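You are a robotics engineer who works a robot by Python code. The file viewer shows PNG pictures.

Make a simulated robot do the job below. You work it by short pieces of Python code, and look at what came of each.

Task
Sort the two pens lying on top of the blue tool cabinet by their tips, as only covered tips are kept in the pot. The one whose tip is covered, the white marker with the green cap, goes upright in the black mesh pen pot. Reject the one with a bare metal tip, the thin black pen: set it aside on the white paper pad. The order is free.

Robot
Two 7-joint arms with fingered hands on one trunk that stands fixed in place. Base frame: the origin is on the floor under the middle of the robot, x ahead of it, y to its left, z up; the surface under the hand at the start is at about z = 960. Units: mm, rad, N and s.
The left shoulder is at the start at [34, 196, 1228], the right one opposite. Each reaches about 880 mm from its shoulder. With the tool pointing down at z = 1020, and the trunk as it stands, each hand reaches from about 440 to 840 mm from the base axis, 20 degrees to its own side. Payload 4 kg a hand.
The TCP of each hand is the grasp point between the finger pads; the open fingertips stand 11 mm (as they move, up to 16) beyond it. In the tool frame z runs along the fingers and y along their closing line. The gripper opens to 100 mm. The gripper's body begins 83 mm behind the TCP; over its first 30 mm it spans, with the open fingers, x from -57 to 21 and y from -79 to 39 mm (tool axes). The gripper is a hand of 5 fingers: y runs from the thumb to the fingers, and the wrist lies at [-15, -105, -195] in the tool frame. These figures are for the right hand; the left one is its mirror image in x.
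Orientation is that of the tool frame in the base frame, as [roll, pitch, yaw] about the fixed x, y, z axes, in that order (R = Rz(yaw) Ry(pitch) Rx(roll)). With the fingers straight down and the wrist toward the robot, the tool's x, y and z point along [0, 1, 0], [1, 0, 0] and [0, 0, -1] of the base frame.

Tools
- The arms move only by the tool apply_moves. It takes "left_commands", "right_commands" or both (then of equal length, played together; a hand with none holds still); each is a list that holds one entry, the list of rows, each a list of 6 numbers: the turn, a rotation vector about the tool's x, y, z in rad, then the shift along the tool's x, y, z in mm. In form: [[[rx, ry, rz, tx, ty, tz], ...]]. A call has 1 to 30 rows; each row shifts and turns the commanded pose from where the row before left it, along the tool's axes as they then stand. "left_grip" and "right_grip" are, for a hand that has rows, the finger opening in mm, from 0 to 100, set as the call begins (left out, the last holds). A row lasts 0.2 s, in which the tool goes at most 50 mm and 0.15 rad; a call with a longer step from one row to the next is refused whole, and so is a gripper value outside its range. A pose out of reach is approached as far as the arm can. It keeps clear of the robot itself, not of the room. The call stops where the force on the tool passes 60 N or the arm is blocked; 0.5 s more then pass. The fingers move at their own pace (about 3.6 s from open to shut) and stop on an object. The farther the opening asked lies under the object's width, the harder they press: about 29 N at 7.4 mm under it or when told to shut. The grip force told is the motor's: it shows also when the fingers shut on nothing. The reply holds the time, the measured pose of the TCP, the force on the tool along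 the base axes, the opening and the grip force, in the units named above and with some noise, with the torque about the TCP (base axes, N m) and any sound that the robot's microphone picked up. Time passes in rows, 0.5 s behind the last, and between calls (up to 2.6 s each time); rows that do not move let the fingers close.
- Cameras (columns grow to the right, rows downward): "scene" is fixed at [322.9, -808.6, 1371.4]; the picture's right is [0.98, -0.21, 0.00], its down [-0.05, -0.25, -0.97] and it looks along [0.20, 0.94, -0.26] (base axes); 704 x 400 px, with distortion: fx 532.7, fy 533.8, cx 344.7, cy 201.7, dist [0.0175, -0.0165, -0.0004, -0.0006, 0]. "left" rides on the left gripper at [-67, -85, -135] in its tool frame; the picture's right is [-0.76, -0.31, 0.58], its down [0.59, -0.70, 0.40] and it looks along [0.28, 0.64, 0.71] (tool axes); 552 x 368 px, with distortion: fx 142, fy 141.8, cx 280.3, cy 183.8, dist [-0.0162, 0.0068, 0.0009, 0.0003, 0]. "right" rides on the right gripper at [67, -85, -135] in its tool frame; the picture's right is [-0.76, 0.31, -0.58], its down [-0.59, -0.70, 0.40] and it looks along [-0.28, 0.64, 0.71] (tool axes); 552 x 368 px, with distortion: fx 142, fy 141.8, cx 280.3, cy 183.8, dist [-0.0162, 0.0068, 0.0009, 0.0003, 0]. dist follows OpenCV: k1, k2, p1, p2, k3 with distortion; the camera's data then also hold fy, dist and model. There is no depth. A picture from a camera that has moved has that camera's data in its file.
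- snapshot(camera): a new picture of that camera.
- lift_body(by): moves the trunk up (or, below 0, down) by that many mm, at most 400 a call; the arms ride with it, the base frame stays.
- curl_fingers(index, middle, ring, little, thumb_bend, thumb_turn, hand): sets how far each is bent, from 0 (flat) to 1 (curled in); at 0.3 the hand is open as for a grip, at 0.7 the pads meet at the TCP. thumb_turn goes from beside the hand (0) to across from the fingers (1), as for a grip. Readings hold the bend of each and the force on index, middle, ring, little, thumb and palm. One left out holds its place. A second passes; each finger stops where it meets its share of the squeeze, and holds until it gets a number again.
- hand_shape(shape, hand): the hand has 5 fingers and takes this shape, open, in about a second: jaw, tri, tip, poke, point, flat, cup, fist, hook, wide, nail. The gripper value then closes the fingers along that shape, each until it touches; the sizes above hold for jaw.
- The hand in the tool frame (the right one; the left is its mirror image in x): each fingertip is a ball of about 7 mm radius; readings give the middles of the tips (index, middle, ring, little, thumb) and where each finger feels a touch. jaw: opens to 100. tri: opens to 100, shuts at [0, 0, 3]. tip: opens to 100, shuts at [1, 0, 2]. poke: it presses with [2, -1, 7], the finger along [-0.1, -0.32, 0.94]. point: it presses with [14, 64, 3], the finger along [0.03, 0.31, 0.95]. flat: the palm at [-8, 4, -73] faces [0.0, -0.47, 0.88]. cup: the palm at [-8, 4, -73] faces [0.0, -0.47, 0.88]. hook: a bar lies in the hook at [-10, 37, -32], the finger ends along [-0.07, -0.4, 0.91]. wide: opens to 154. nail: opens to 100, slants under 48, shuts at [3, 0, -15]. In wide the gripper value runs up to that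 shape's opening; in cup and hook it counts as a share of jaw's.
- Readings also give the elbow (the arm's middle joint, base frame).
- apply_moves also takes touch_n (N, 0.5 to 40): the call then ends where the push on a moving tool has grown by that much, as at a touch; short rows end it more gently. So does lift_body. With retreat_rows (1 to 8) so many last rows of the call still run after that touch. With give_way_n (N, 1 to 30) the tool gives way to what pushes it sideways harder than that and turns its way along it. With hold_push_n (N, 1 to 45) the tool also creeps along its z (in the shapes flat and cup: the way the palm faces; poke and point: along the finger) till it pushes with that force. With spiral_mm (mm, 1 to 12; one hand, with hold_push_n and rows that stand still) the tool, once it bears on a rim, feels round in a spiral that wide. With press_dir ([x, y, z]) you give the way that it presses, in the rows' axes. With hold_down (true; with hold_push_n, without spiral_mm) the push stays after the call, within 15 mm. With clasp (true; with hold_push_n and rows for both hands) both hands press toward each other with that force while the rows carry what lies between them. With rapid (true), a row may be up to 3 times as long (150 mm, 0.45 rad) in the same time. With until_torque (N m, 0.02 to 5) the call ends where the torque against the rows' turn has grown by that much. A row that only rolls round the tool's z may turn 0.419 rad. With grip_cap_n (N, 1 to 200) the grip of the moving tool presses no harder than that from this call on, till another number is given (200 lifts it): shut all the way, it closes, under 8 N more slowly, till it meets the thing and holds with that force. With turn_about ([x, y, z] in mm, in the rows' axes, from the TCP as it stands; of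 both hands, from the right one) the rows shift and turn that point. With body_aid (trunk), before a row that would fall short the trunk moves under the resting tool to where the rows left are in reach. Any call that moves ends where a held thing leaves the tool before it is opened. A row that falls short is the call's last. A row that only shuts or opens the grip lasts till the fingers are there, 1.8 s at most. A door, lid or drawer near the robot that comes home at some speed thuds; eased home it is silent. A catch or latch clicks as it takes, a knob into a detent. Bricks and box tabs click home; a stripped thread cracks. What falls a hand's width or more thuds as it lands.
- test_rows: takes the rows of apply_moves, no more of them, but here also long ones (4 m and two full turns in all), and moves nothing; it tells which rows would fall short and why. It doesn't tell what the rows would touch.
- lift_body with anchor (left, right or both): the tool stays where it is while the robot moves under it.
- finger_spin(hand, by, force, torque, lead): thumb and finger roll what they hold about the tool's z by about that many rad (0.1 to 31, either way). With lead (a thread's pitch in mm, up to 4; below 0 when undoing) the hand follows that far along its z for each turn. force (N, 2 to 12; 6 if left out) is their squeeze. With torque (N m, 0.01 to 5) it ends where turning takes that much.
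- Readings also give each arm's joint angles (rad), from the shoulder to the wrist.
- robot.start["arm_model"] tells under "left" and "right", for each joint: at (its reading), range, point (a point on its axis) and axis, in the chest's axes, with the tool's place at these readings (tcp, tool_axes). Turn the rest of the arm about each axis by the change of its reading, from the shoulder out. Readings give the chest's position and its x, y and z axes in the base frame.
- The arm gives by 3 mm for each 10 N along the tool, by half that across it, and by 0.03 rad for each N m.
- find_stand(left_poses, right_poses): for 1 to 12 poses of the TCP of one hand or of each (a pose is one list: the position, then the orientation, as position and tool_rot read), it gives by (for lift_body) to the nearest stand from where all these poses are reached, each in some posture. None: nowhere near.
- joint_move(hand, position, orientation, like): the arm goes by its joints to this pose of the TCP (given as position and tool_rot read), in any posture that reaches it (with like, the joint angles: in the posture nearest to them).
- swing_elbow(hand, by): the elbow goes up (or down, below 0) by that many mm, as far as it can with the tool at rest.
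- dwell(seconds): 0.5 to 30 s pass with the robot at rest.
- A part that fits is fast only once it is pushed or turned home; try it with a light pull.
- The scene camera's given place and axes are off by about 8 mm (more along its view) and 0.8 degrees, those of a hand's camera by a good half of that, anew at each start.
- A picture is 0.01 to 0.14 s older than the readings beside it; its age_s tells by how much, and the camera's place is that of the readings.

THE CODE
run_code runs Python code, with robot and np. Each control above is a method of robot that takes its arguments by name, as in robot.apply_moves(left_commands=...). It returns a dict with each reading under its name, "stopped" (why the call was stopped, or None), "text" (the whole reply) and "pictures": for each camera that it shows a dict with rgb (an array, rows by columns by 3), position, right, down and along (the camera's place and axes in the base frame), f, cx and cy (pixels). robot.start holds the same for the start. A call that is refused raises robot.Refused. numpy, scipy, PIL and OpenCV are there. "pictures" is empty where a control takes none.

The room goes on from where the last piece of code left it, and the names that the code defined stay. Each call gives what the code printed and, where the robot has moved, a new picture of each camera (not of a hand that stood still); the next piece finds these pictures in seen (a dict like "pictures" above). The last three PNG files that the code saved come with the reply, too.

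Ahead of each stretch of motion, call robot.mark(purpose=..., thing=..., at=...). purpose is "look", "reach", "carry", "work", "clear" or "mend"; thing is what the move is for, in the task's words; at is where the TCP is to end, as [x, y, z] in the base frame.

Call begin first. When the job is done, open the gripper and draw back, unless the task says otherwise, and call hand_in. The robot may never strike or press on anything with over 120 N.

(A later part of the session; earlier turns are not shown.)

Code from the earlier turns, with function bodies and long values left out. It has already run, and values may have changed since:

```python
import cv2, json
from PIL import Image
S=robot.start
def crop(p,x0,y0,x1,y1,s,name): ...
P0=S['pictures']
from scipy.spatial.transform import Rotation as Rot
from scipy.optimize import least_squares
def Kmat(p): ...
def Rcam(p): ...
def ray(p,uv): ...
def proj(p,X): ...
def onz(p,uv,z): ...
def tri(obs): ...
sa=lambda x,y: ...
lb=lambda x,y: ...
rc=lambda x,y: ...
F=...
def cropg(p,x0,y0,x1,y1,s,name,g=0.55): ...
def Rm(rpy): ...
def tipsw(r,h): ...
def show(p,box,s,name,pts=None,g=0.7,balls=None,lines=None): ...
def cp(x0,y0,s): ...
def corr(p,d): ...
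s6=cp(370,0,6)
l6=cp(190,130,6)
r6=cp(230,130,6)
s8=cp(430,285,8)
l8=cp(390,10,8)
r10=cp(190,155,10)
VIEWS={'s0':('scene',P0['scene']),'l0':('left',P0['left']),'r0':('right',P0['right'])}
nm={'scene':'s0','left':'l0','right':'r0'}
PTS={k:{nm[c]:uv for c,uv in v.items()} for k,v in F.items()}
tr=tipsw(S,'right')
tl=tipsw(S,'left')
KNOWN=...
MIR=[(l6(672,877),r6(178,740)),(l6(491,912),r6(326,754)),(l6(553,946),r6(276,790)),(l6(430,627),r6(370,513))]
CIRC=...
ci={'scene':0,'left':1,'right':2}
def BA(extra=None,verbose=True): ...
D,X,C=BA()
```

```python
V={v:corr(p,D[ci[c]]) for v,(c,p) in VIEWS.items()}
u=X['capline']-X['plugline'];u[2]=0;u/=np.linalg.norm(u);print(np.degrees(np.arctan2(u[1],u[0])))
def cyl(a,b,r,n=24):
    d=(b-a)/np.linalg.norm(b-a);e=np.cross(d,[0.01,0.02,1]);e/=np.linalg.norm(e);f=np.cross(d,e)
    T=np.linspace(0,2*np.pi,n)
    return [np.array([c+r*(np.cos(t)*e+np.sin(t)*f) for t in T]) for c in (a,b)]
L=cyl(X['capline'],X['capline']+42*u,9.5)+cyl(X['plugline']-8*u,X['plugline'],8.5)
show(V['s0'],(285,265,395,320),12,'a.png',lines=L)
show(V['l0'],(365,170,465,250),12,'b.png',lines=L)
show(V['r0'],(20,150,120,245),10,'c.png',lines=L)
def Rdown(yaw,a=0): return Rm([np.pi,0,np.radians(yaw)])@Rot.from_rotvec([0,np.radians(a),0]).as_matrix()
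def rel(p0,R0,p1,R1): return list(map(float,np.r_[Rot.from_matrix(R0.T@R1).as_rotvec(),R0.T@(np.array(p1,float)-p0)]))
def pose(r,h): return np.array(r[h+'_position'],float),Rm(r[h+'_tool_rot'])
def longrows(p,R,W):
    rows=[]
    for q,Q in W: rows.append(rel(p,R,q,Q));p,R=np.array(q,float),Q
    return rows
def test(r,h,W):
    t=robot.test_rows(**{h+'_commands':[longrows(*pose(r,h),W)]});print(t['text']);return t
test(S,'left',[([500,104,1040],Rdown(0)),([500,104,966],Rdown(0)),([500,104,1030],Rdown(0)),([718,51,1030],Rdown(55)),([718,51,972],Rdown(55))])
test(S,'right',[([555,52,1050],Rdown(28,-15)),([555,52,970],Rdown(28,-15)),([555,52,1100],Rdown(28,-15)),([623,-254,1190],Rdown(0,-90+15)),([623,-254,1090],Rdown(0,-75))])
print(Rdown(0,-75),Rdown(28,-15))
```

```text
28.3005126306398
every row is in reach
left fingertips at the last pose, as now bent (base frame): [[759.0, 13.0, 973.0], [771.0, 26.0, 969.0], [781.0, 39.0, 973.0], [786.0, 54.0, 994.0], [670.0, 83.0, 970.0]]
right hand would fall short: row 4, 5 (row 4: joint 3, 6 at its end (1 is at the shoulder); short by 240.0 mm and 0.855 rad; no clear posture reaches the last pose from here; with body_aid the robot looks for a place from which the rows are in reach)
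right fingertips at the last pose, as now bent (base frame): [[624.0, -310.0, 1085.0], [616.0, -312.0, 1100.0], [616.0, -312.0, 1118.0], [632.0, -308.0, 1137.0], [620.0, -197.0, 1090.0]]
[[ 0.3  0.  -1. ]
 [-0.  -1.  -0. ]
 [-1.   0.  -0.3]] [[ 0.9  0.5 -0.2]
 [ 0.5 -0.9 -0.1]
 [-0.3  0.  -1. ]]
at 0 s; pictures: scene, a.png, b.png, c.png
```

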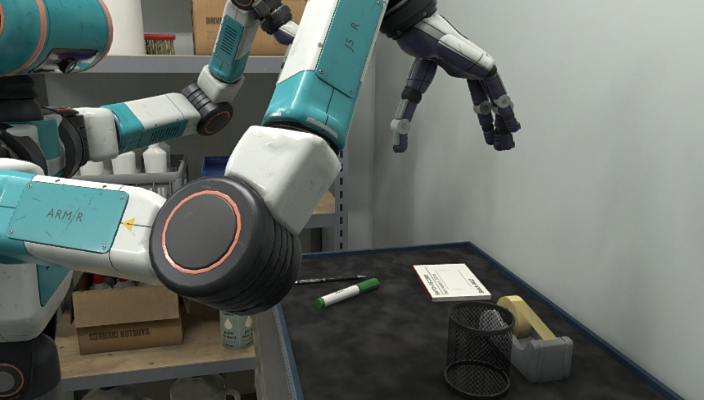

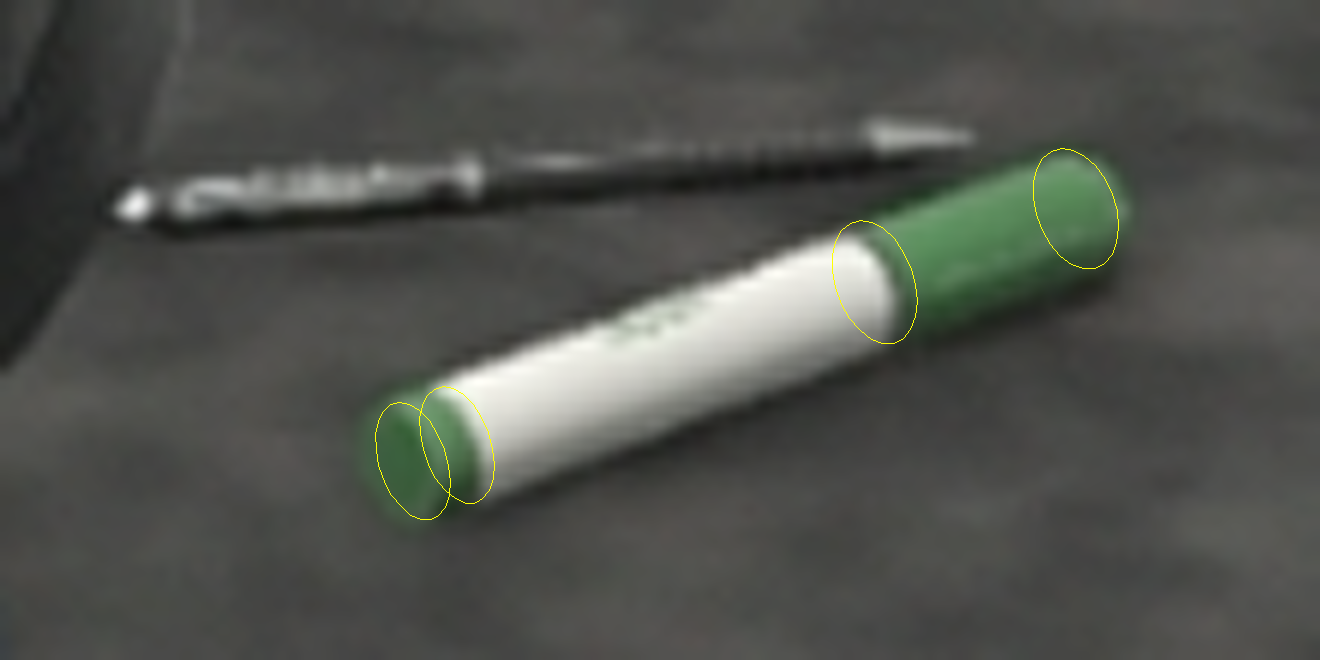

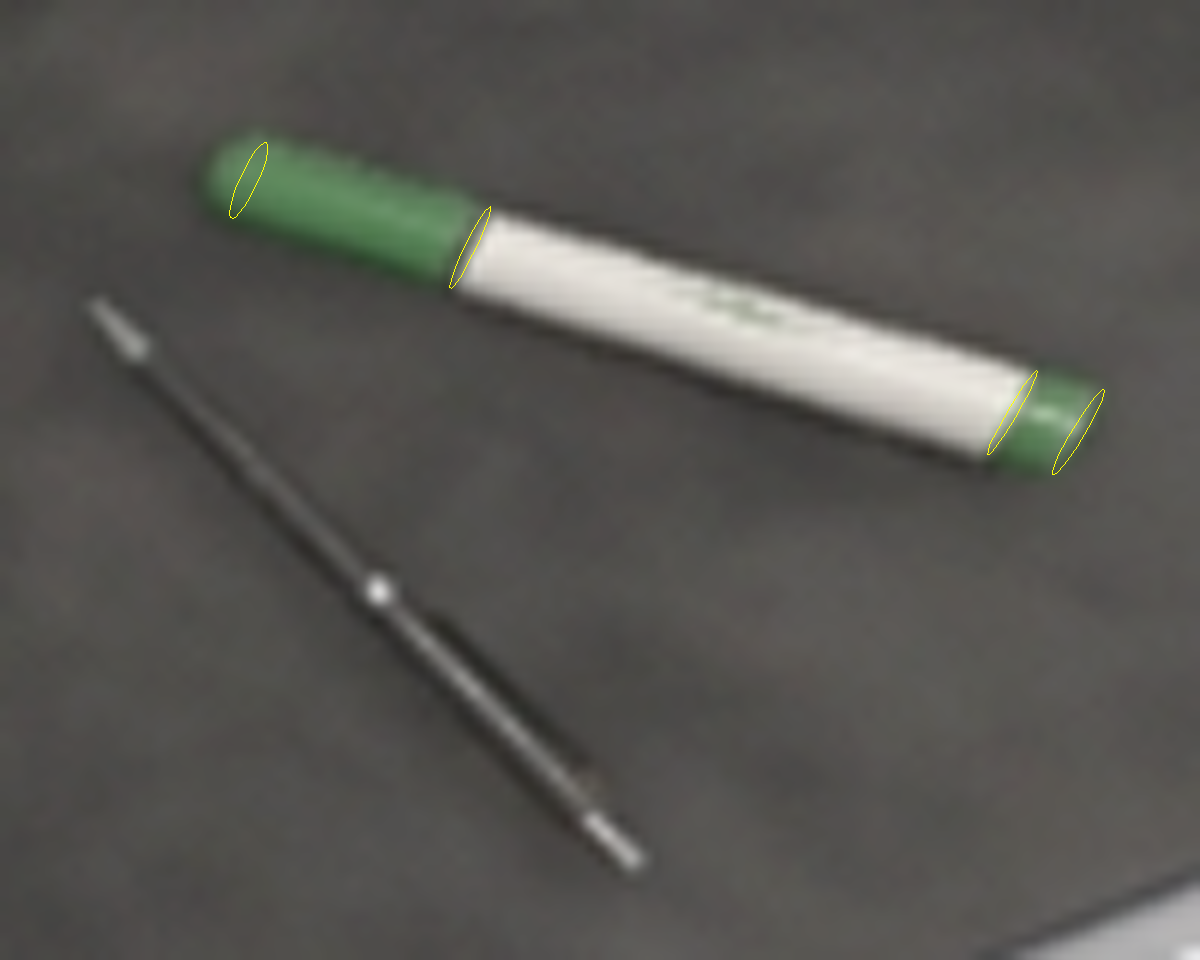

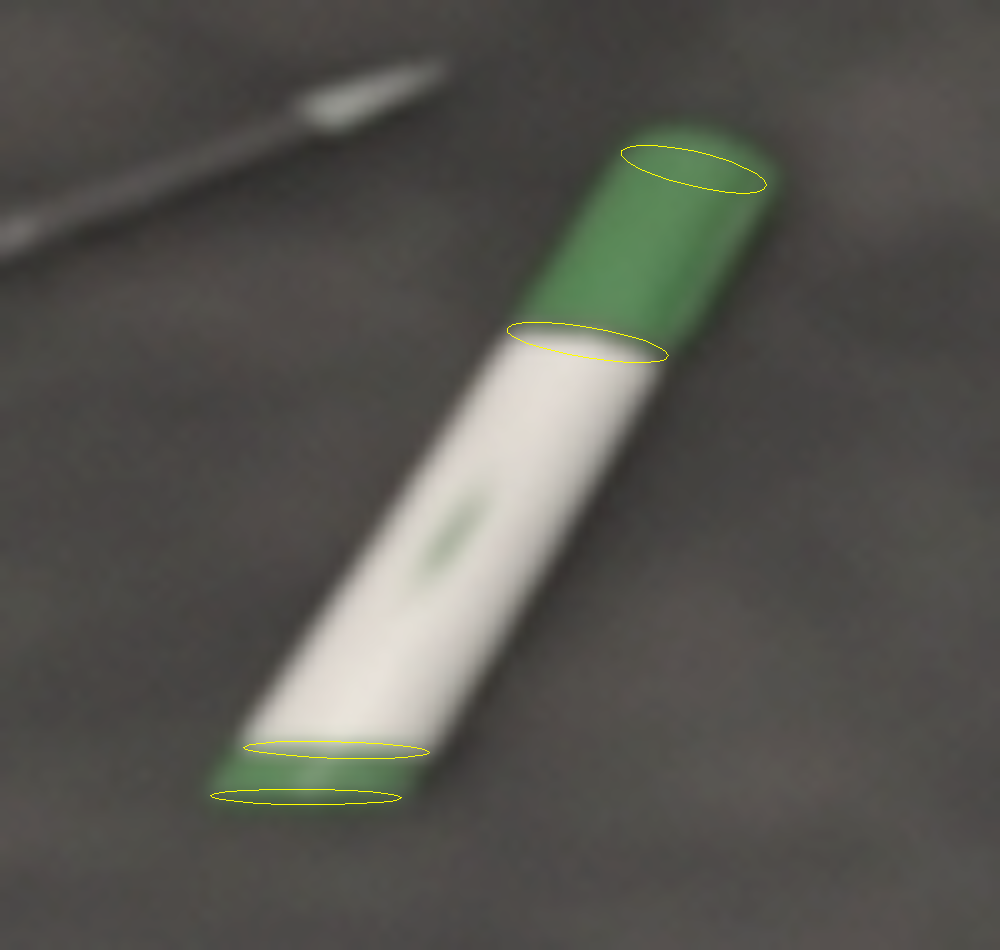

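```python
AM=S['arm_model']
def fk(h,q,r=S):
    m=AM[h];R=np.eye(3);t=np.zeros(3);pts=[]
    for i in range(7):
        a=np.array(m['axis'][i]);a/=np.linalg.norm(a);p=np.array(m['point'][i]);pts.append(R@p+t)
        Ri=Rot.from_rotvec(a*(q[i]-m['at'][i])).as_matrix()
        t=R@(p-Ri@p)+t;R=R@Ri
    Cx=np.array(r['chest axes']).T;c=np.array(r['chest position'])
    return c+Cx@(R@np.array(m['tcp'])+t),Cx@R@np.array(m['tool_axes']).T,np.array(pts)@Cx.T+c
def ik(h,p,R,q0,r=S,w=2.):
    lo,hi=np.array(AM[h]['range']).T;q0=np.clip(q0,lo+1e-3,hi-1e-3)
    def f(q):
        a,B,_=fk(h,q,r);return np.r_[a-p,300*Rot.from_matrix(R.T@B).as_rotvec(),w*(q-q0)]
    s=least_squares(f,q0,bounds=(lo,hi));return s.x,np.linalg.norm(s.fun[:6])
def follow(r,h,W,n=8):
    p,R=pose(r,h);q=np.array(r[h+'_joint angles'])
    for a,B in W:
        a=np.array(a,float);rv=Rot.from_matrix(R.T@B).as_rotvec();em=0
        for s in np.linspace(0,1,n+1)[1:]:
            q,e=ik(h,p+(a-p)*s,R@Rot.from_rotvec(rv*s).as_matrix(),q,r);em=max(e,em)
        p,R=a,B;pts=fk(h,q,r)[2]
        print(a,np.round(q,2).tolist(),'err',round(em,1),'elbow',pts[3],'wrist',pts[5])
for h,W in [('right',[([560,55,1050],Rdown(28,-15)),([560,55,970],Rdown(28,-15)),([560,55,1080],Rdown(28,-15)),([623,-254,1190],Rdown(45,75)),([623,-254,1085],Rdown(45,75))]),
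            ('left',[([500,104,1040],Rdown(0)),([500,104,966],Rdown(0)),([718,51,972],Rdown(55)),([560,55,1050],Rdown(28,0)),([560,55,970],Rdown(28,0)),([560,55,1080],Rdown(28,0)),([623,-254,1190],Rdown(-35,85)),([623,-254,1080],Rdown(-35,85))])]:
    test(S,h,W);follow(S,h,W)
```

```text
every row is in reach
right fingertips at the last pose, as now bent (base frame): [[663.0, -293.0, 1091.0], [664.0, -295.0, 1074.0], [658.0, -301.0, 1059.0], [638.0, -315.0, 1049.0], [584.0, -212.0, 1085.0]]
[ 560.   55. 1050.] [1.75, -0.21, -1.78, 0.87, 1.36, -2.01, 1.97] err 0.0 elbow [ 360.7  -95.7 1264.6] wrist [ 542.3  164.8 1242.2]
[560.  55. 970.] [1.61, -0.23, -1.84, 0.84, 1.31, -1.91, 2.01] err 0.0 elbow [ 360.9  -90.3 1219.8] wrist [ 542.3  164.8 1162.2]
[ 560.   55. 1080.] [1.82, -0.22, -1.82, 0.86, 1.45, -2.01, 1.94] err 0.0 elbow [ 356.3  -93.  1288.7] wrist [ 542.3  164.8 1272.2]
[ 623. -254. 1190.] [1.64, 1.27, -1.61, 2.04, 0.32, -0.67, 2.74] err 0.0 elbow [ 164.7 -514.9 1230.9] wrist [ 412.7 -315.5 1225.9]
[ 623. -254. 1085.] [1.28, 1.23, -1.5, 1.99, -0.09, -0.63, 3.0] err 0.0 elbow [ 168.7 -510.1 1183.5] wrist [ 412.7 -315.5 1120.9]
every row is in reach
left fingertips at the last pose, as now bent (base frame): [[591.0, -300.0, 1075.0], [594.0, -305.0, 1092.0], [592.0, -304.0, 1109.0], [578.0, -289.0, 1126.0], [658.0, -209.0, 1081.0]]
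[ 500.  104. 1040.] [1.08, 0.66, -0.77, 1.7, 1.62, -1.55, -0.69] err 0.0 elbow [ 288.8  390.  1103.1] wrist [ 515.   209.1 1235. ]
[500. 104. 966.] [0.96, 0.67, -0.81, 1.68, 1.55, -1.45, -0.79] err 0.0 elbow [ 269.8  391.6 1072.1] wrist [ 515.   209.1 1161. ]
[718.  51. 972.] [1.23, 0.24, -0.9, 0.95, 0.99, -1.14, -0.11] err 0.0 elbow [ 354.7  255.6 1119.9] wrist [ 640.5  123.6 1166.9]
[ 560.   55. 1050.] [1.14, 0.54, -0.82, 1.65, 1.29, -1.43, -0.2] err 0.0 elbow [ 315.4  352.2 1107.5] wrist [ 523.9  154.9 1244.9]
[560.  55. 970.] [1.01, 0.55, -0.86, 1.63, 1.22, -1.3, -0.27] err 0.0 elbow [ 295.1  355.1 1071. ] wrist [ 523.9  154.9 1164.9]
[ 560.   55. 1080.] [1.2, 0.53, -0.81, 1.64, 1.32, -1.47, -0.18] err 0.0 elbow [ 323.1  349.4 1122.9] wrist [ 523.9  154.9 1274.9]
[ 623. -254. 1190.] [1.22, 0.05, -0.99, 1.35, 1.43, -0.51, -1.9] err 0.0 elbow [ 357.2  189.3 1111.3] wrist [ 525.2  -57.3 1221.9]
[ 623. -254. 1080.] [1.02, 0.04, -0.98, 1.28, 1.57, -0.45, -2.24] err 0.0 elbow [ 327.1  183.8 1049.1] wrist [ 525.2  -57.3 1111.9]
at 0 s; pictures: scene
```

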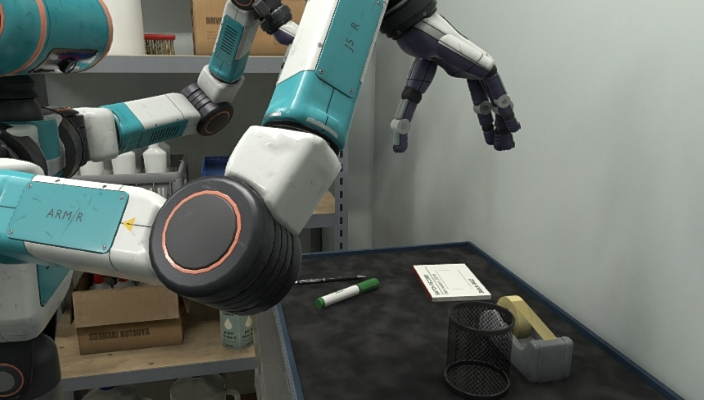

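```python
from scipy.interpolate import PchipInterpolator
from scipy.spatial.transform import Slerp
from scipy.ndimage import gaussian_filter1d
CMD={'left':pose(S,'left'),'right':pose(S,'right')}
def plan(h,W,v=40,w=0.13,sm=0.06,nmin=2):
    p0,R0=CMD[h];P=np.array([p0]+[a for a,_ in W],float);Rs=Rot.from_matrix([R0]+[b for _,b in W])
    d=np.maximum(np.linalg.norm(np.diff(P,axis=0),axis=1)/v,(Rs[:-1].inv()*Rs[1:]).magnitude()/w)+1e-6
    s=np.r_[0,np.cumsum(d)];N=400;ss=np.linspace(0,s[-1],N)
    Q=Slerp(s,Rs)(np.clip(ss,0,s[-1])).as_quat()
    for i in range(1,N):
        if Q[i]@Q[i-1]<0:Q[i]*=-1
    Y=np.c_[np.array([np.interp(ss,s,P[:,i]) for i in range(3)]).T,Q]
    Z=np.r_[2*Y[0]-Y[:0:-1],Y,2*Y[-1]-Y[-2::-1]]
    if len(W)>1: Y=gaussian_filter1d(Z,sm*N,axis=0)[N-1:2*N-1]
    n=max(nmin,int(np.ceil(s[-1]+2)))
    vel=np.minimum(1,np.minimum(np.arange(1,n+1),np.arange(n,0,-1))/3.);t=np.cumsum(vel)/vel.sum()*s[-1]
    O=np.array([np.interp(t,ss,Y[:,i]) for i in range(7)]).T
    return [(o[:3],Rot.from_quat(o[3:]).as_matrix()) for o in O]
def brief(r,h='left'):
    print('t',r['t'],'stopped',r['stopped'])
    for k in ('position','tool_rot','wrist_force','wrist_torque','grip_width','finger_force','finger forces','fingertips','elbow','joint angles'): print(' ',k,r[h+'_'+k])
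    for l in r['text'].split('\n'):
        if not l.startswith(('right_','t:','chest axes','trunk')) and l.split(':')[0][5:] not in ('position','tool_rot','wrist_force','wrist_torque','grip_width','finger_force','finger forces','fingertips','elbow','joint angles'): print('  >',l)
def run(h,T,grip=None,**kw):
    global last
    a={h+'_commands':[longrows(*CMD[h],T)]}
    if grip is not None:a[h+'_grip']=grip
    last=robot.apply_moves(**a,**kw)
    CMD[h]=pose(last,h) if (last['stopped'] or 'hold_push_n' in kw) else (np.array(T[-1][0],float),T[-1][1])
    brief(last,h);return last
robot.mark(purpose='reach',thing='thin black pen',at=[500,104,966])
r=robot.hand_shape(shape='nail',hand='left');brief(r)
T=plan('left',[([500,104.3,1010],Rdown(0))]);print(len(T))
r1=run('left',T,grip=22)
```

```text
t 0.9 stopped None
  position [488.8, 233.7, 1299.3]
  tool_rot [-3.141, -0.002, 1.573]
  wrist_force [0.4, -0.1, 1.2]
  wrist_torque [0.03, 0.02, 0.04]
  grip_width 99.9
  finger_force 0.0
  finger forces [0.0, 0.0, 0.0, 0.1, 0.0, 0.0]
  fingertips [[-1.4, 54.8, -1.0], [8.9, -9.8, -30.3], [23.9, -15.4, -35.1], [35.4, -14.0, -41.3], [0.3, -57.4, 3.0]]
  elbow [279.3, 434.9, 1259.7]
  joint angles [1.648, 0.827, -0.73, 1.868, 1.258, -2.011, 0.796]
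  > left_shape: nail
  > left_bend: [0.3, 0.89, 0.9, 0.91, 0.29, 0.98]
  > chest position: [13.7, -0.3, 1229.1]
15
t 5.0 stopped None
  position [499.6, 103.6, 1011.5]
  tool_rot [-3.14, 0.002, 0.008]
  wrist_force [-0.6, -0.3, 0.2]
  wrist_torque [-0.02, 0.0, -0.02]
  grip_width 21.9
  finger_force 0.0
  finger forces [0.1, 0.0, 0.0, 0.0, 0.0, 0.0]
  fingertips [[-3.0, 18.1, -13.7], [8.8, -10.9, -31.9], [23.6, -17.4, -41.3], [33.4, -16.3, -49.6], [-2.6, -19.1, -14.5]]
  elbow [284.5, 402.1, 1111.3]
  joint angles [1.103, 0.717, -0.897, 1.705, 1.651, -1.433, -0.721]
  > left_shape: nail
  > left_bend: [0.72, 0.91, 0.94, 0.96, 0.48, 1.0]
  > left joints allow a turn about the tool's z of: [2.443, -3.316]
  > chest position: [13.9, -0.3, 1228.6]
at 5 s; pictures: scene, left
```

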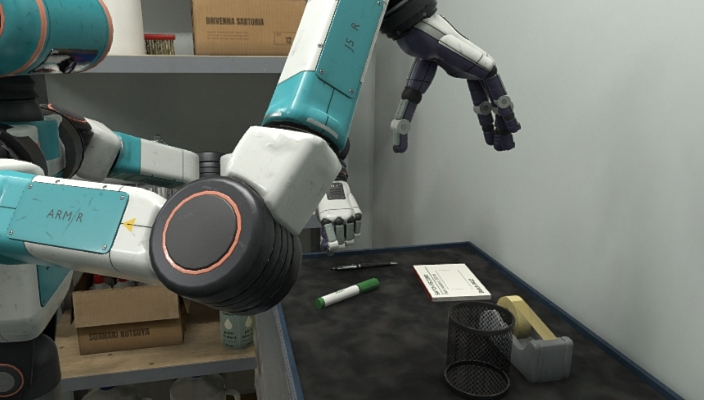

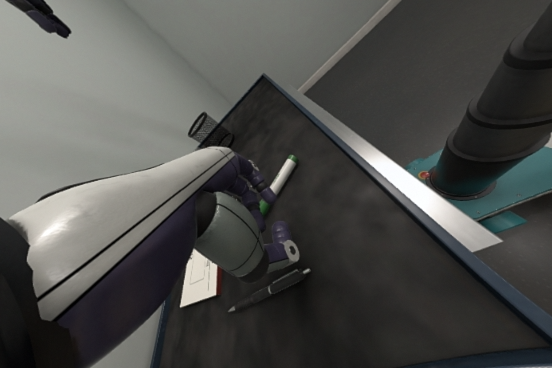

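```python
P1=dict(seen)
print(r1['text'])
print(r1['pictures'].keys())
P1b={c:robot.snapshot(camera=c)['pictures'][c] for c in ('scene','left','right')}
ims=[P0['scene'],r1['pictures'].get('scene',P1['scene']),P1['scene'],P1b['scene']]
im=np.vstack([p['rgb'][240:315,280:500] for p in ims])
Image.fromarray(cv2.resize((255*(im/255.)**.7).astype(np.uint8),None,fx=4,fy=4,interpolation=cv2.INTER_CUBIC)).save('a.png')
show(P1b['left'],(160,140,340,330),6,'b.png')
show(P1b['right'],(0,0,300,270),4,'c.png')
```

```text
t: 5.0
left_position: [499.6, 103.6, 1011.5]
left_tool_rot: [-3.14, 0.002, 0.008]
left_wrist_force: [-0.6, -0.3, 0.2]
left_wrist_torque: [-0.02, 0.0, -0.02]
left_grip_width: 21.9
left_finger_force: 0.0
left_shape: nail
left_bend: [0.72, 0.91, 0.94, 0.96, 0.48, 1.0]
left_finger forces: [0.1, 0.0, 0.0, 0.0, 0.0, 0.0]
left_fingertips: [[-3.0, 18.1, -13.7], [8.8, -10.9, -31.9], [23.6, -17.4, -41.3], [33.4, -16.3, -49.6], [-2.6, -19.1, -14.5]]
left_joint angles: [1.103, 0.717, -0.897, 1.705, 1.651, -1.433, -0.721]
left_elbow: [284.5, 402.1, 1111.3]
right_position: [569.2, -250.3, 1276.5]
right_tool_rot: [-3.14, -0.001, 1.571]
right_wrist_force: [-0.8, 0.3, 0.1]
right_wrist_torque: [-0.02, 0.0, -0.01]
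right_grip_width: 99.9
right_finger_force: 0.1
right_shape: jaw
right_bend: [0.3, 0.3, 0.3, 0.3, 0.3, 0.98]
right_finger forces: [0.1, 0.0, 0.0, 0.1, 0.1, 0.1]
right_fingertips: [[6.2, 55.2, 0.0], [-11.0, 57.5, 4.5], [-27.8, 57.6, -0.7], [-42.7, 52.9, -21.2], [0.1, -58.4, 3.3]]
right_joint angles: [1.484, 0.639, -0.538, 1.62, 0.927, -2.009, 0.508]
right_elbow: [317.2, -387.9, 1215.8]
left joints allow a turn about the tool's z of: [2.443, -3.316]
trunk travel left (down, up): [-426.0, 321.0]
chest position: [13.9, -0.3, 1228.6]
chest axes: [[0.9989, 0.0, -0.0464], [0.0, 1.0, 0.0], [0.0464, 0.0, 0.9989]]
dict_keys([])
at 5 s; pictures: a.png, b.png, c.png
```

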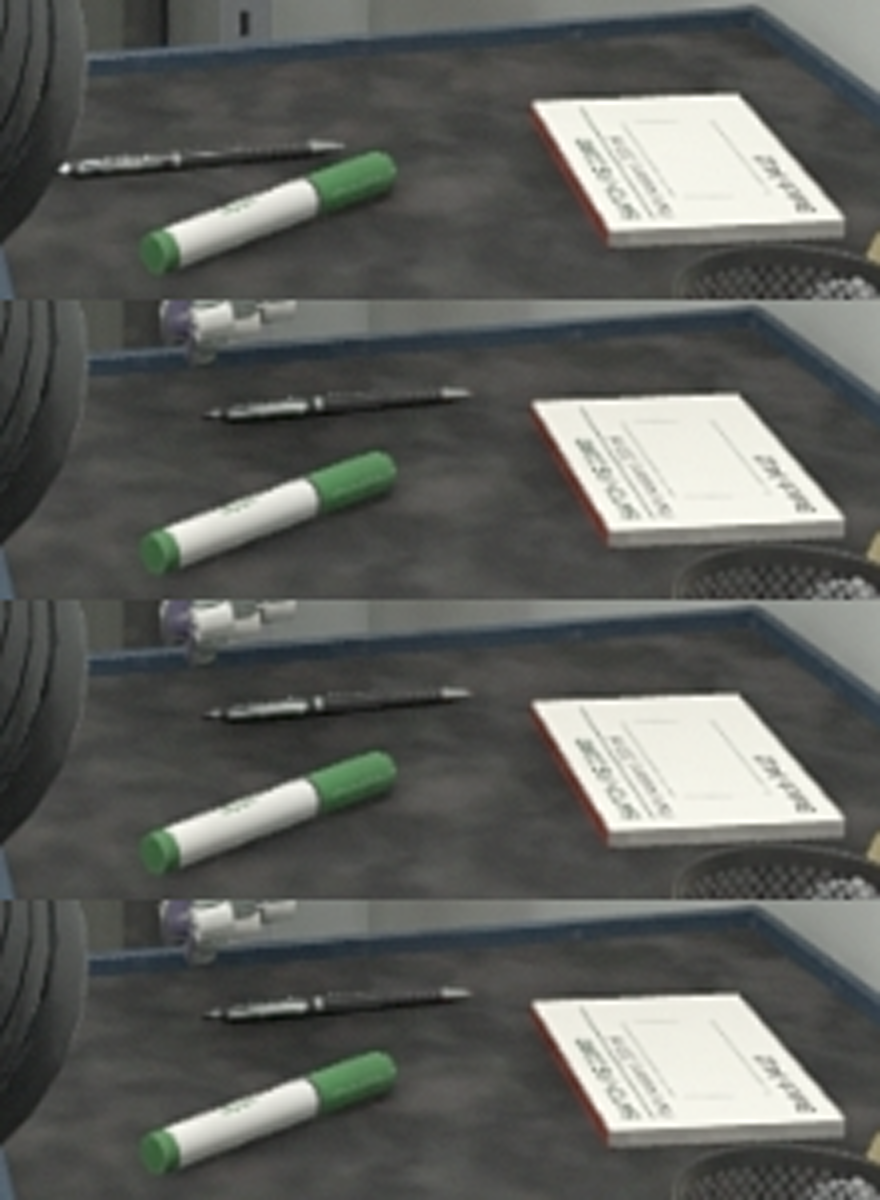

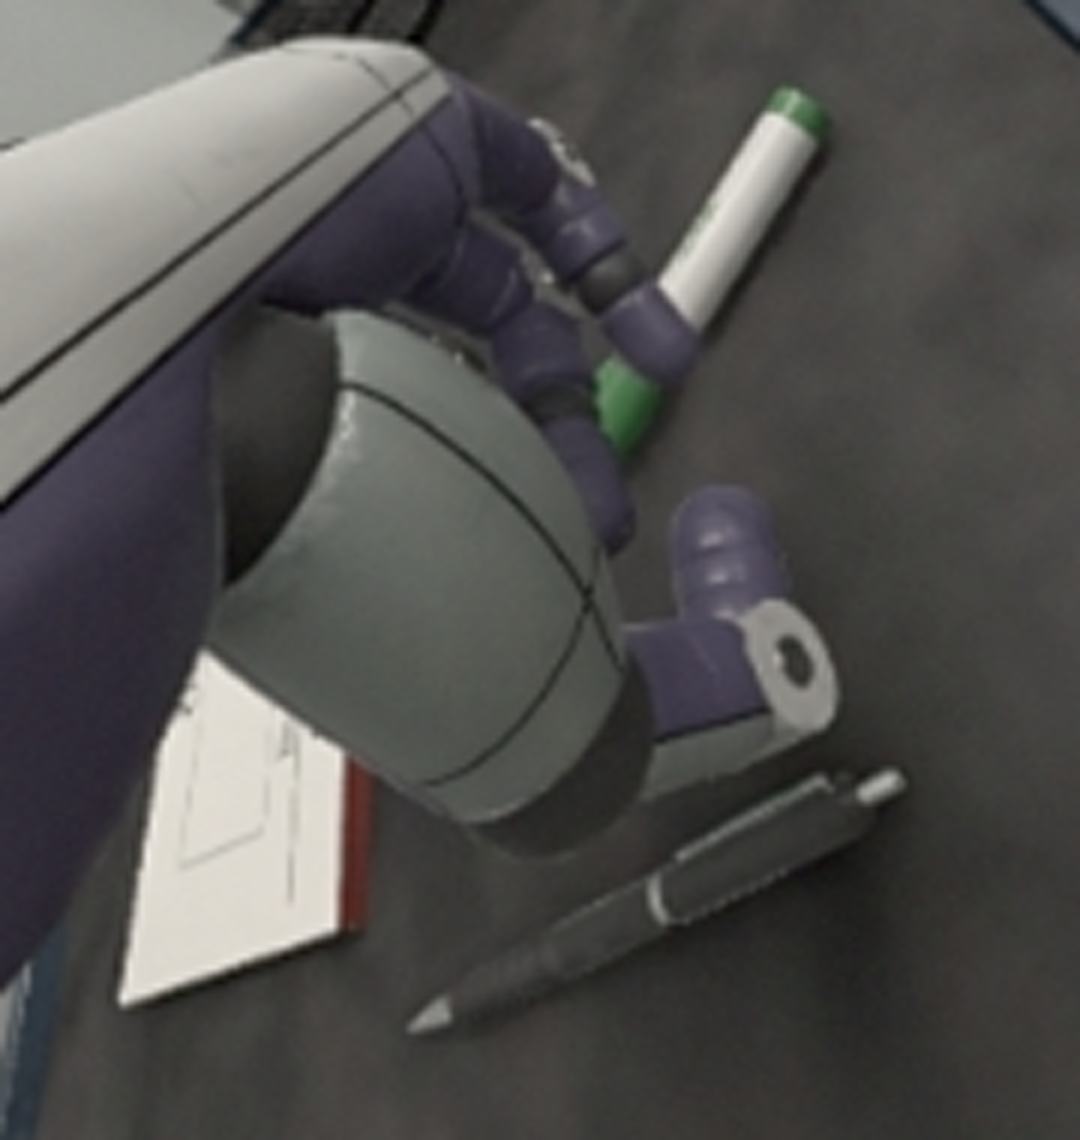

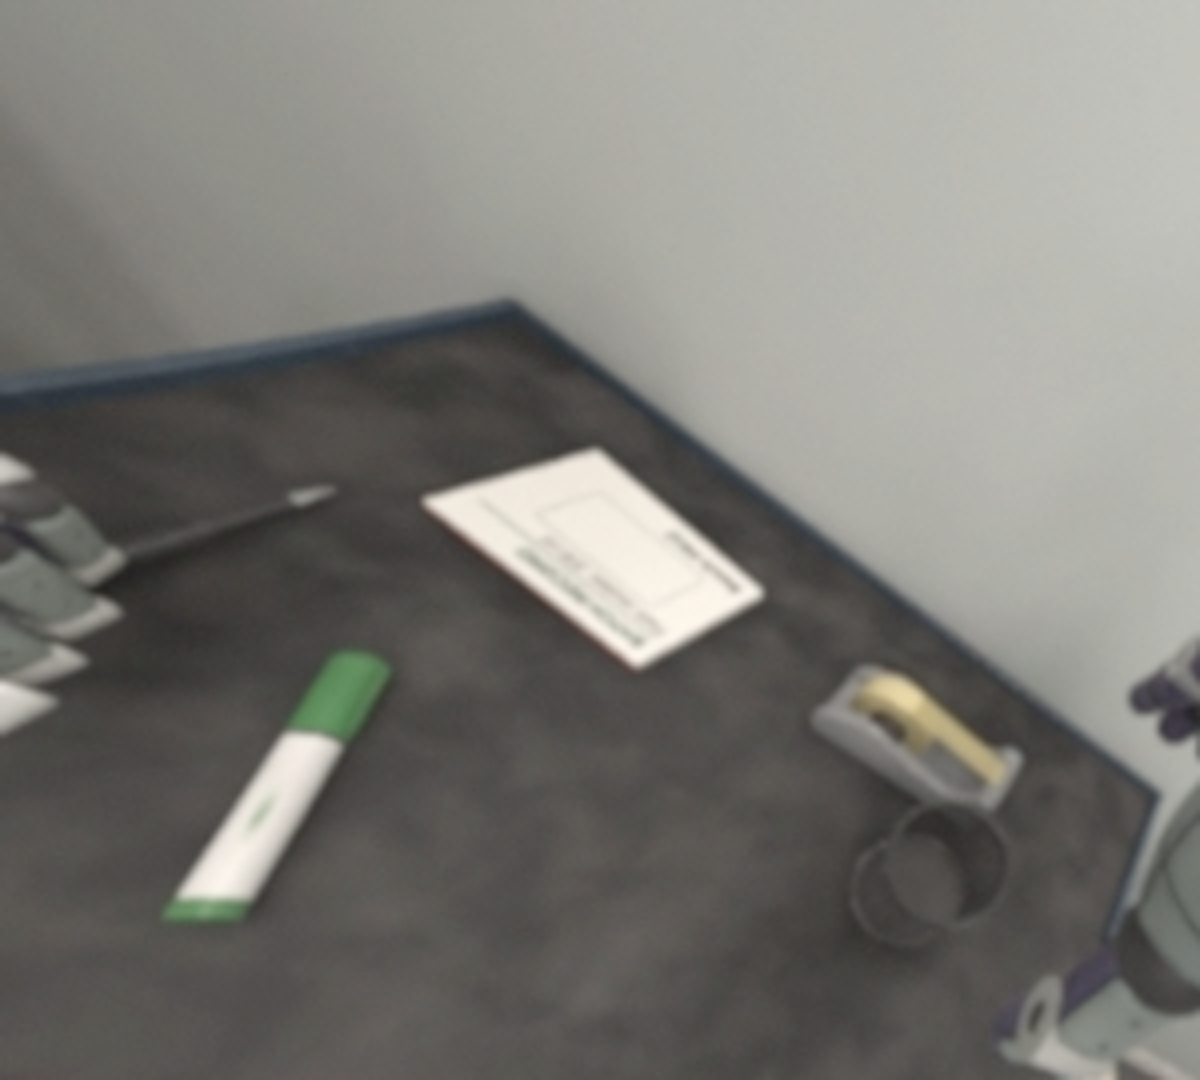

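```python
VIEWS['l1']=('left',P1b['left']);VIEWS['s1']=('scene',P1b['scene']);VIEWS['r1']=('right',P1b['right'])
l=cp(160,140,6);s=cp(280,240,4);rr=cp(0,0,4)
PTS['tip1']={'l1':l(405,1029),'s1':s(474,993-900),'r1':rr(338,490)}
PTS['end1']={'l1':l(905,778),'s1':s(203,1016-900)}
PTS['band1']={'l1':l(660,899),'s1':s(318,1005-900)}
PTS['pad2']['l1']=l(119,1007);PTS['pad1']['l1']=l(339,932)
PTS['plugline']['l1']=l(794,127)
tl1=tipsw(r1,'left')
KNOWN+= [('l1',tl1[0],l(662,350),1.5),('l1',tl1[4],l(722,533),1.5)]
D,X,C=BA()
V={v:corr(p,D[ci[c]]) for v,(c,p) in VIEWS.items()}
circ=lambda c,z,r:np.array([[c[0]+r*np.cos(t),c[1]+r*np.sin(t),z] for t in np.linspace(0,2*np.pi,50)])
show(V['l1'],(160,60,340,330),5,'a.png',pts=list(X.values()),balls=tl1,lines=[circ(C,C[2],C[4]),circ(C,C[3],C[5])])
show(V['s1'],(300,200,420,320),8,'b.png',pts=list(X.values()),balls=tl1)
```

```text
cost 27.793700178298018 206
[[-2.5  5.6 -2.2 -0.8  9.9 -1.8]
 [-0.2 -1.7 16.3 -3.2 -0.7  7.8]
 [ 1.5  4.8 -2.9 -0.5  1.4  0.5]]
pad1 [672.9 128.9 970.4] [1.4 1.  1.6]
pad2 [778.8 116.6 970.5] [1.8 1.3 1.6]
pad3 [760.5 -30.6 970.4] [1.8 1.4 1.6]
pad4 [655.9 -18.5 970.3] [1.4 1.2 1.6]
pentip [571.  102.7 966.7] [1.6 1.6 2.3]
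penend [430.8 102.3 966.9] [1.9 2.1 2.3]
capline [537.5  41.8 971.8] [1.4 1.6 2.3]
plugline [467.1   4.2 969.6] [1.1 1.3 1.8]
corner [843.2 234.9 972.7] [3.6 3.8 3.1]
corner2 [ 843.7 -430.3  972.7] [4.2 4.6 3.2]
tapeA [ 710.  -261.9 1016.3] [1.6 1.7 1.6]
tapeB [ 729.7 -262.1 1016.4] [1.7 1.7 1.6]
tip1 [652.9 153.7 967.4] [1.8 1.2 2.1]
end1 [511.4 153.8 966.9] [1.4 1.  2.5]
band1 [570.8 153.7 968.6] [2.  1.1 2.6]
pot [ 623.1 -254.1 1057.   969.4   39.2   40.4] [1.2 1.2 1.1 1.4 0.4 0.4] pad z 970.3896817336782
at 5 s; pictures: a.png, b.png
```

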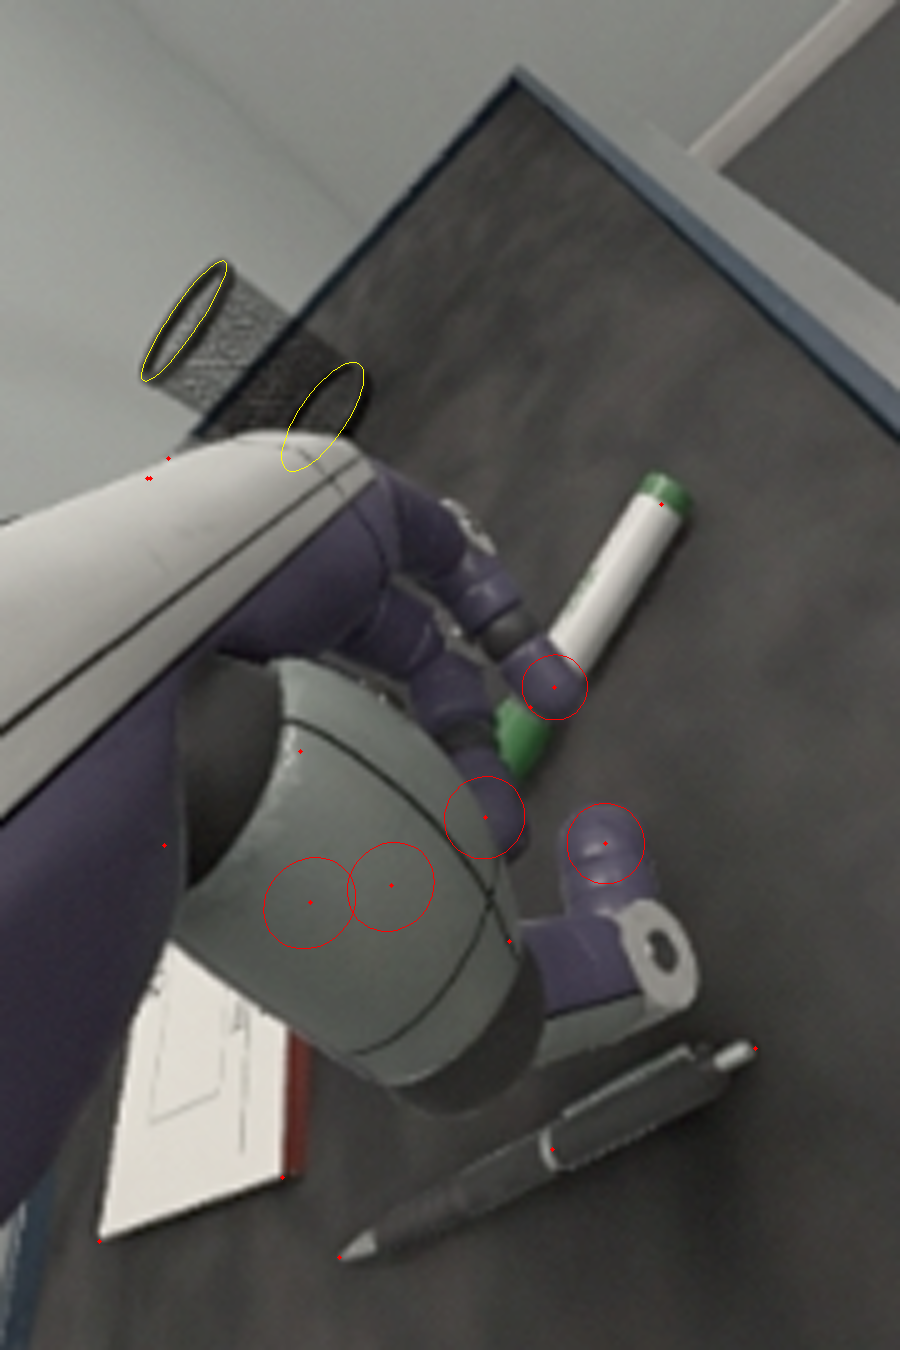

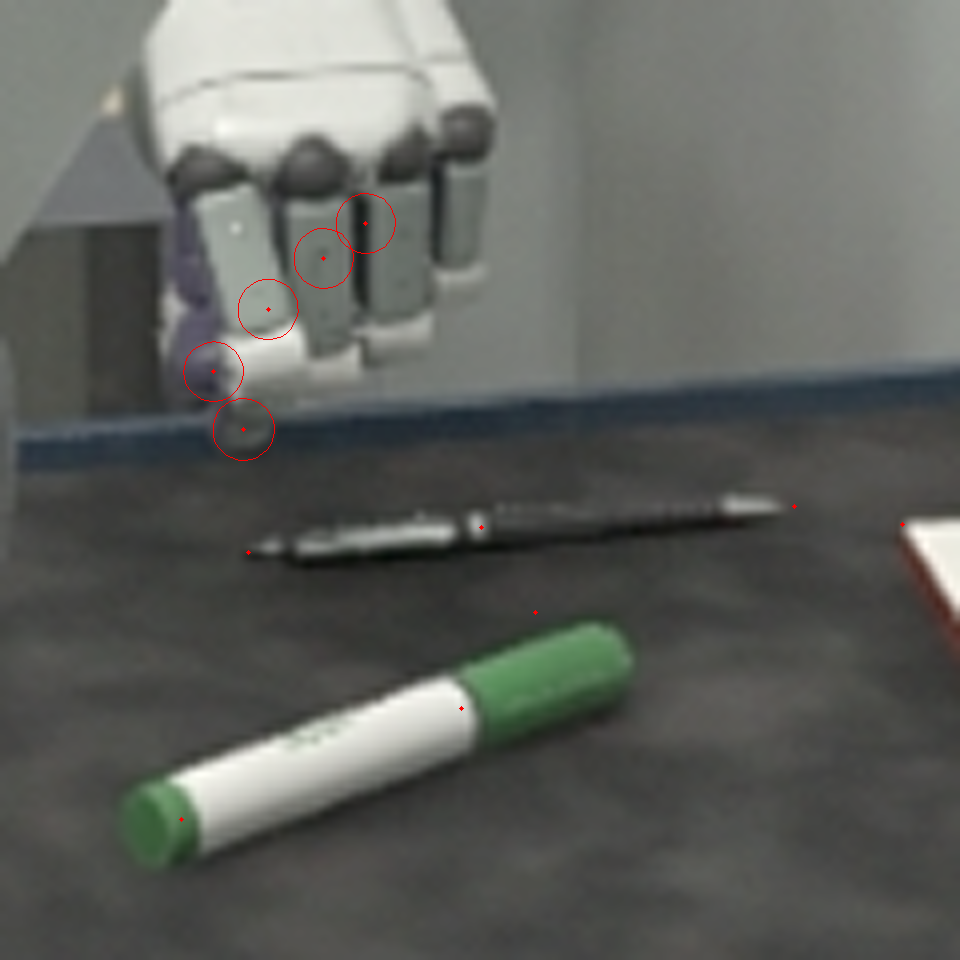

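```python
robot.mark(purpose='reach',thing='thin black pen',at=[583,153.7,956])
T=plan('left',[([583,153.7,988],Rdown(0)),([583,153.7,962],Rdown(0))],v=22)
print(np.array([a for a,_ in T]))
r2=run('left',T)
```

```text
[[ 505.8  107.8 1008.5]
 [ 517.5  114.7 1005.4]
 [ 534.9  125.1 1000.7]
 [ 552.4  135.5  996.1]
 [ 569.8  145.9  991.4]
 [ 582.1  153.2  982. ]
 [ 583.   153.7  968.9]
 [ 583.   153.7  962. ]]
t 7.0 stopped None
  position [582.1, 151.9, 963.5]
  tool_rot [3.14, -0.003, -0.003]
  wrist_force [0.1, 0.0, 0.0]
  wrist_torque [0.0, 0.03, 0.03]
  grip_width 21.9
  finger_force 0.0
  finger forces [0.1, 0.0, 0.1, 0.0, 0.0, 0.0]
  fingertips [[-3.0, 18.1, -13.7], [8.8, -10.9, -31.9], [23.6, -17.4, -41.3], [33.4, -16.3, -49.6], [-2.6, -19.1, -14.5]]
  elbow [307.8, 375.7, 1109.3]
  joint angles [1.147, 0.614, -0.925, 1.248, 1.663, -1.459, -1.087]
  > left_shape: nail
  > left_bend: [0.72, 0.91, 0.94, 0.96, 0.48, 1.0]
  > left joints allow a turn about the tool's z of: [1.745, -4.014]
  > chest position: [13.9, -0.3, 1228.7]
at 7 s; pictures: scene, left
```

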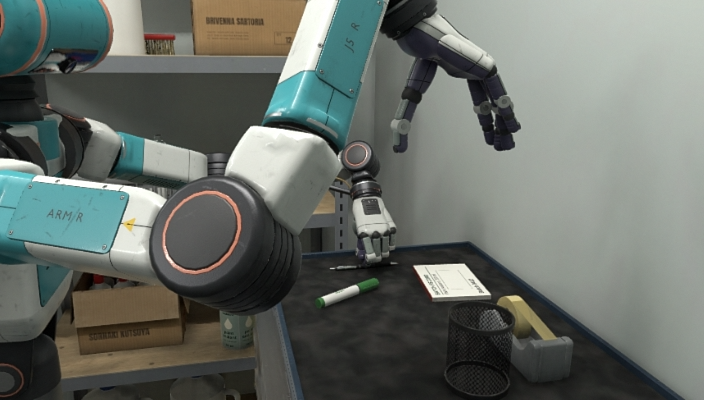

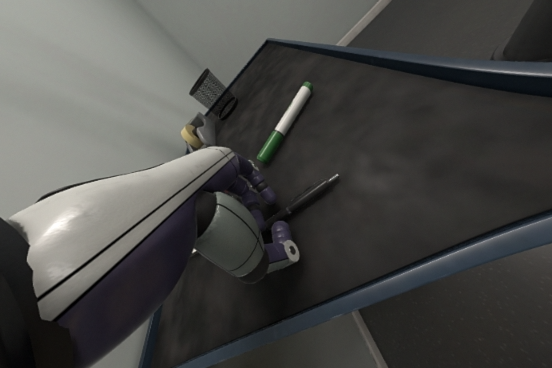

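```python
P2=dict(seen)
def cam(c,p=None): return corr(p if p is not None else seen[c],D[ci[c]])
show(cam('left'),(235,70,355,270),6,'a.png',pts=[X[k] for k in ('tip1','end1','band1','capline','plugline')],balls=tipsw(r2,'left')[[0,4]],lines=[np.array([X['tip1'],X['end1']])])
show(cam('scene'),(310,220,420,300),10,'b.png',balls=tipsw(r2,'left')[[0,4]])
print(seen['left']['position'],pose(r2,'left')[0]+pose(r2,'left')[1]@[-67,-85,-135])
```

```text
[ 516.6  238.1 1097.1] [ 515.   237.3 1098.2]
at 7 s; pictures: a.png, b.png
```

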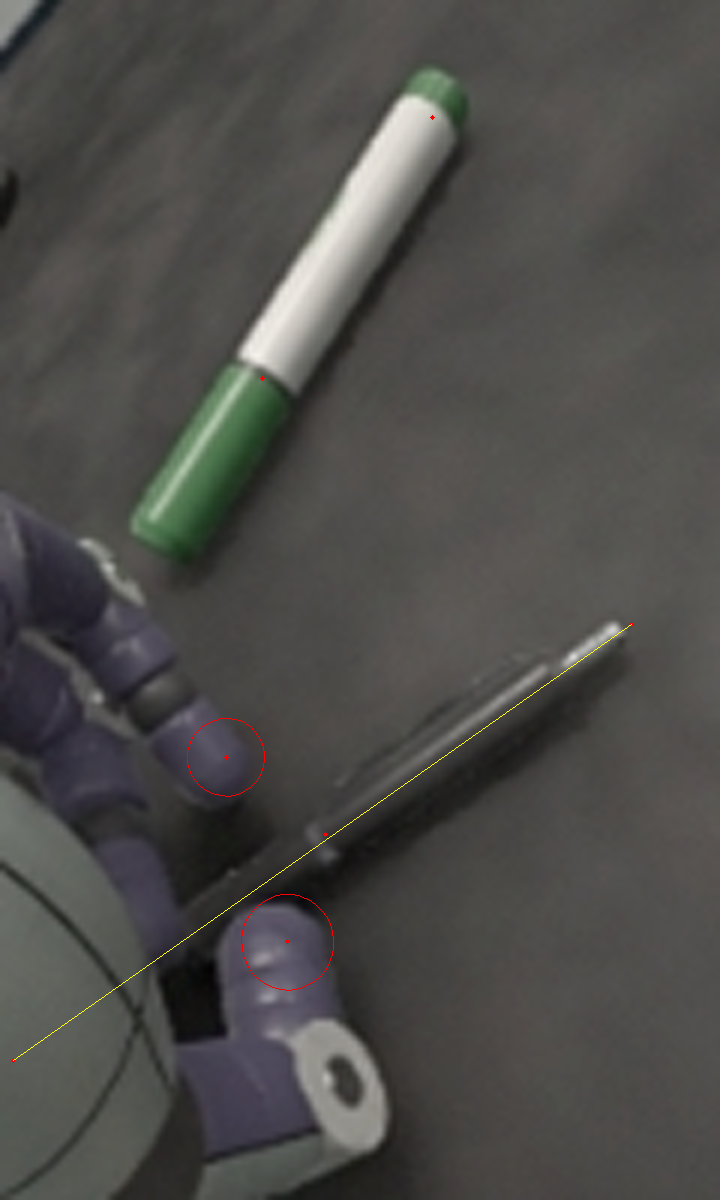

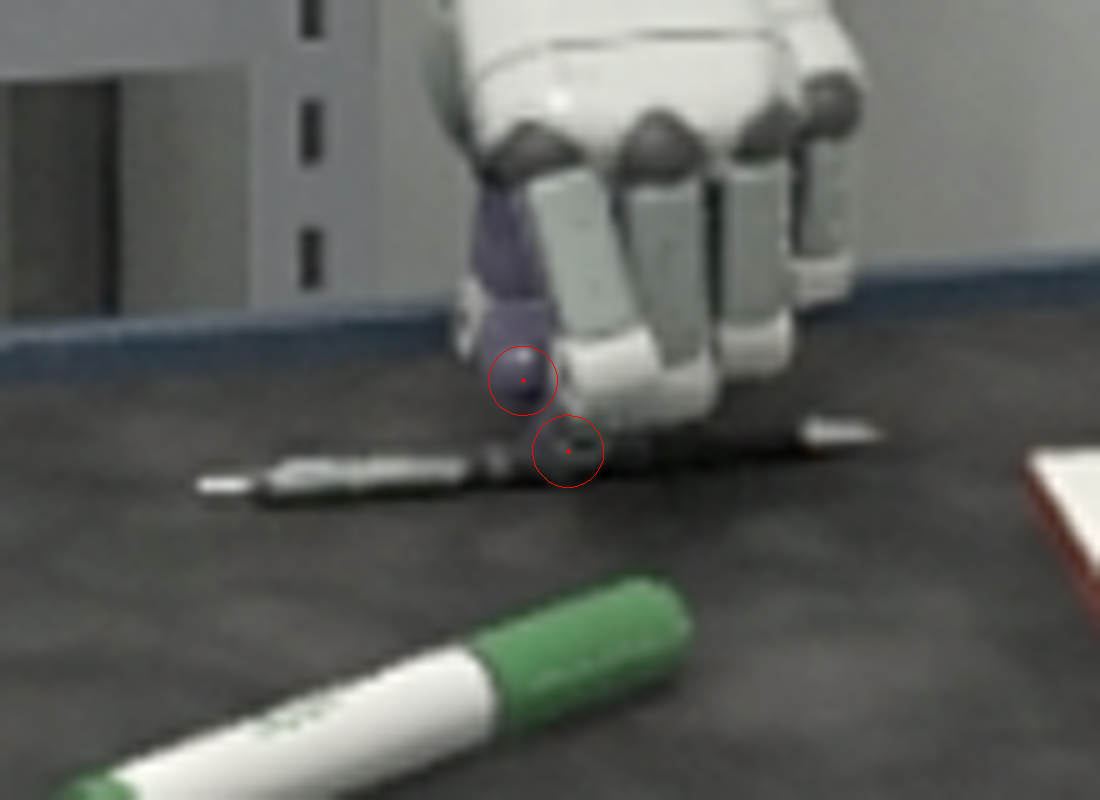

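```python
def line(h,d,n,R=None):
    p,R0=CMD[h];return [(p+np.array(d,float)*(i+1)/n,R0) for i in range(n)]
r=run('left',line('left',[0,0,-4],2)+[(CMD['left'][0]+[0,0,-4],CMD['left'][1])]*3,hold_push_n=3)
if r['left_wrist_force'][2]>1.5:
    r3=run('left',line('left',[0,0,0],8),grip=0,grip_cap_n=5,hold_push_n=3)
    if 4<r3['left_grip_width']<15:
        robot.mark(purpose='carry',thing='thin black pen',at=[719,51,964])
        r4=run('left',line('left',[0,0,40],5))
```

```text
t 8.4 stopped None
  position [584.2, 153.7, 954.4]
  tool_rot [3.138, -0.003, -0.003]
  wrist_force [-0.7, -0.1, 3.0]
  wrist_torque [-0.03, 0.03, 0.0]
  grip_width 22.1
  finger_force 0.2
  finger forces [2.5, 0.0, 0.0, 0.0, 0.0, 0.1]
  fingertips [[-3.0, 18.0, -16.1], [8.8, -10.9, -31.9], [23.6, -17.4, -41.3], [33.4, -16.3, -49.6], [-2.6, -19.1, -14.5]]
  elbow [305.1, 377.1, 1106.8]
  joint angles [1.131, 0.611, -0.925, 1.243, 1.658, -1.447, -1.101]
  > left_mean force: [-0.25, -0.15, 0.77]
  > left_shape: nail
  > left_bend: [0.72, 0.91, 0.94, 0.96, 0.48, 1.0]
  > left_touch: [[-6.0, 17.2, -6.6], -, -, -, -]
  > left joints allow a turn about the tool's z of: [1.745, -4.014]
  > chest position: [13.6, -0.4, 1228.8]
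t 11.2 stopped None
  position [583.8, 153.2, 953.7]
  tool_rot [3.138, -0.003, -0.003]
  wrist_force [0.1, 0.2, 3.7]
  wrist_torque [-0.02, 0.0, 0.04]
  grip_width 3.7
  finger_force 5.3
  finger forces [5.7, 0.0, 0.0, 0.0, 6.0, 0.2]
  fingertips [[-4.2, 9.0, -15.6], [8.1, -15.1, -44.8], [23.3, -18.7, -52.3], [31.7, -16.8, -59.6], [-2.9, -10.6, -15.8]]
  elbow [303.3, 370.4, 1106.0]
  joint angles [1.131, 0.611, -0.925, 1.239, 1.656, -1.447, -1.103]
  > left_mean force: [0.32, 0.46, 3.06]
  > left_shape: nail
  > left_bend: [0.77, 0.99, 1.0, 1.0, 0.47, 1.0]
  > left_touch: [[-5.3, 4.2, -14.4], -, -, -, [-2.6, -4.9, -14.0]]
  > left joints allow a turn about the tool's z of: [1.745, -4.014]
  > chest position: [13.6, -0.3, 1228.7]
at 11 s; pictures: scene, left
```

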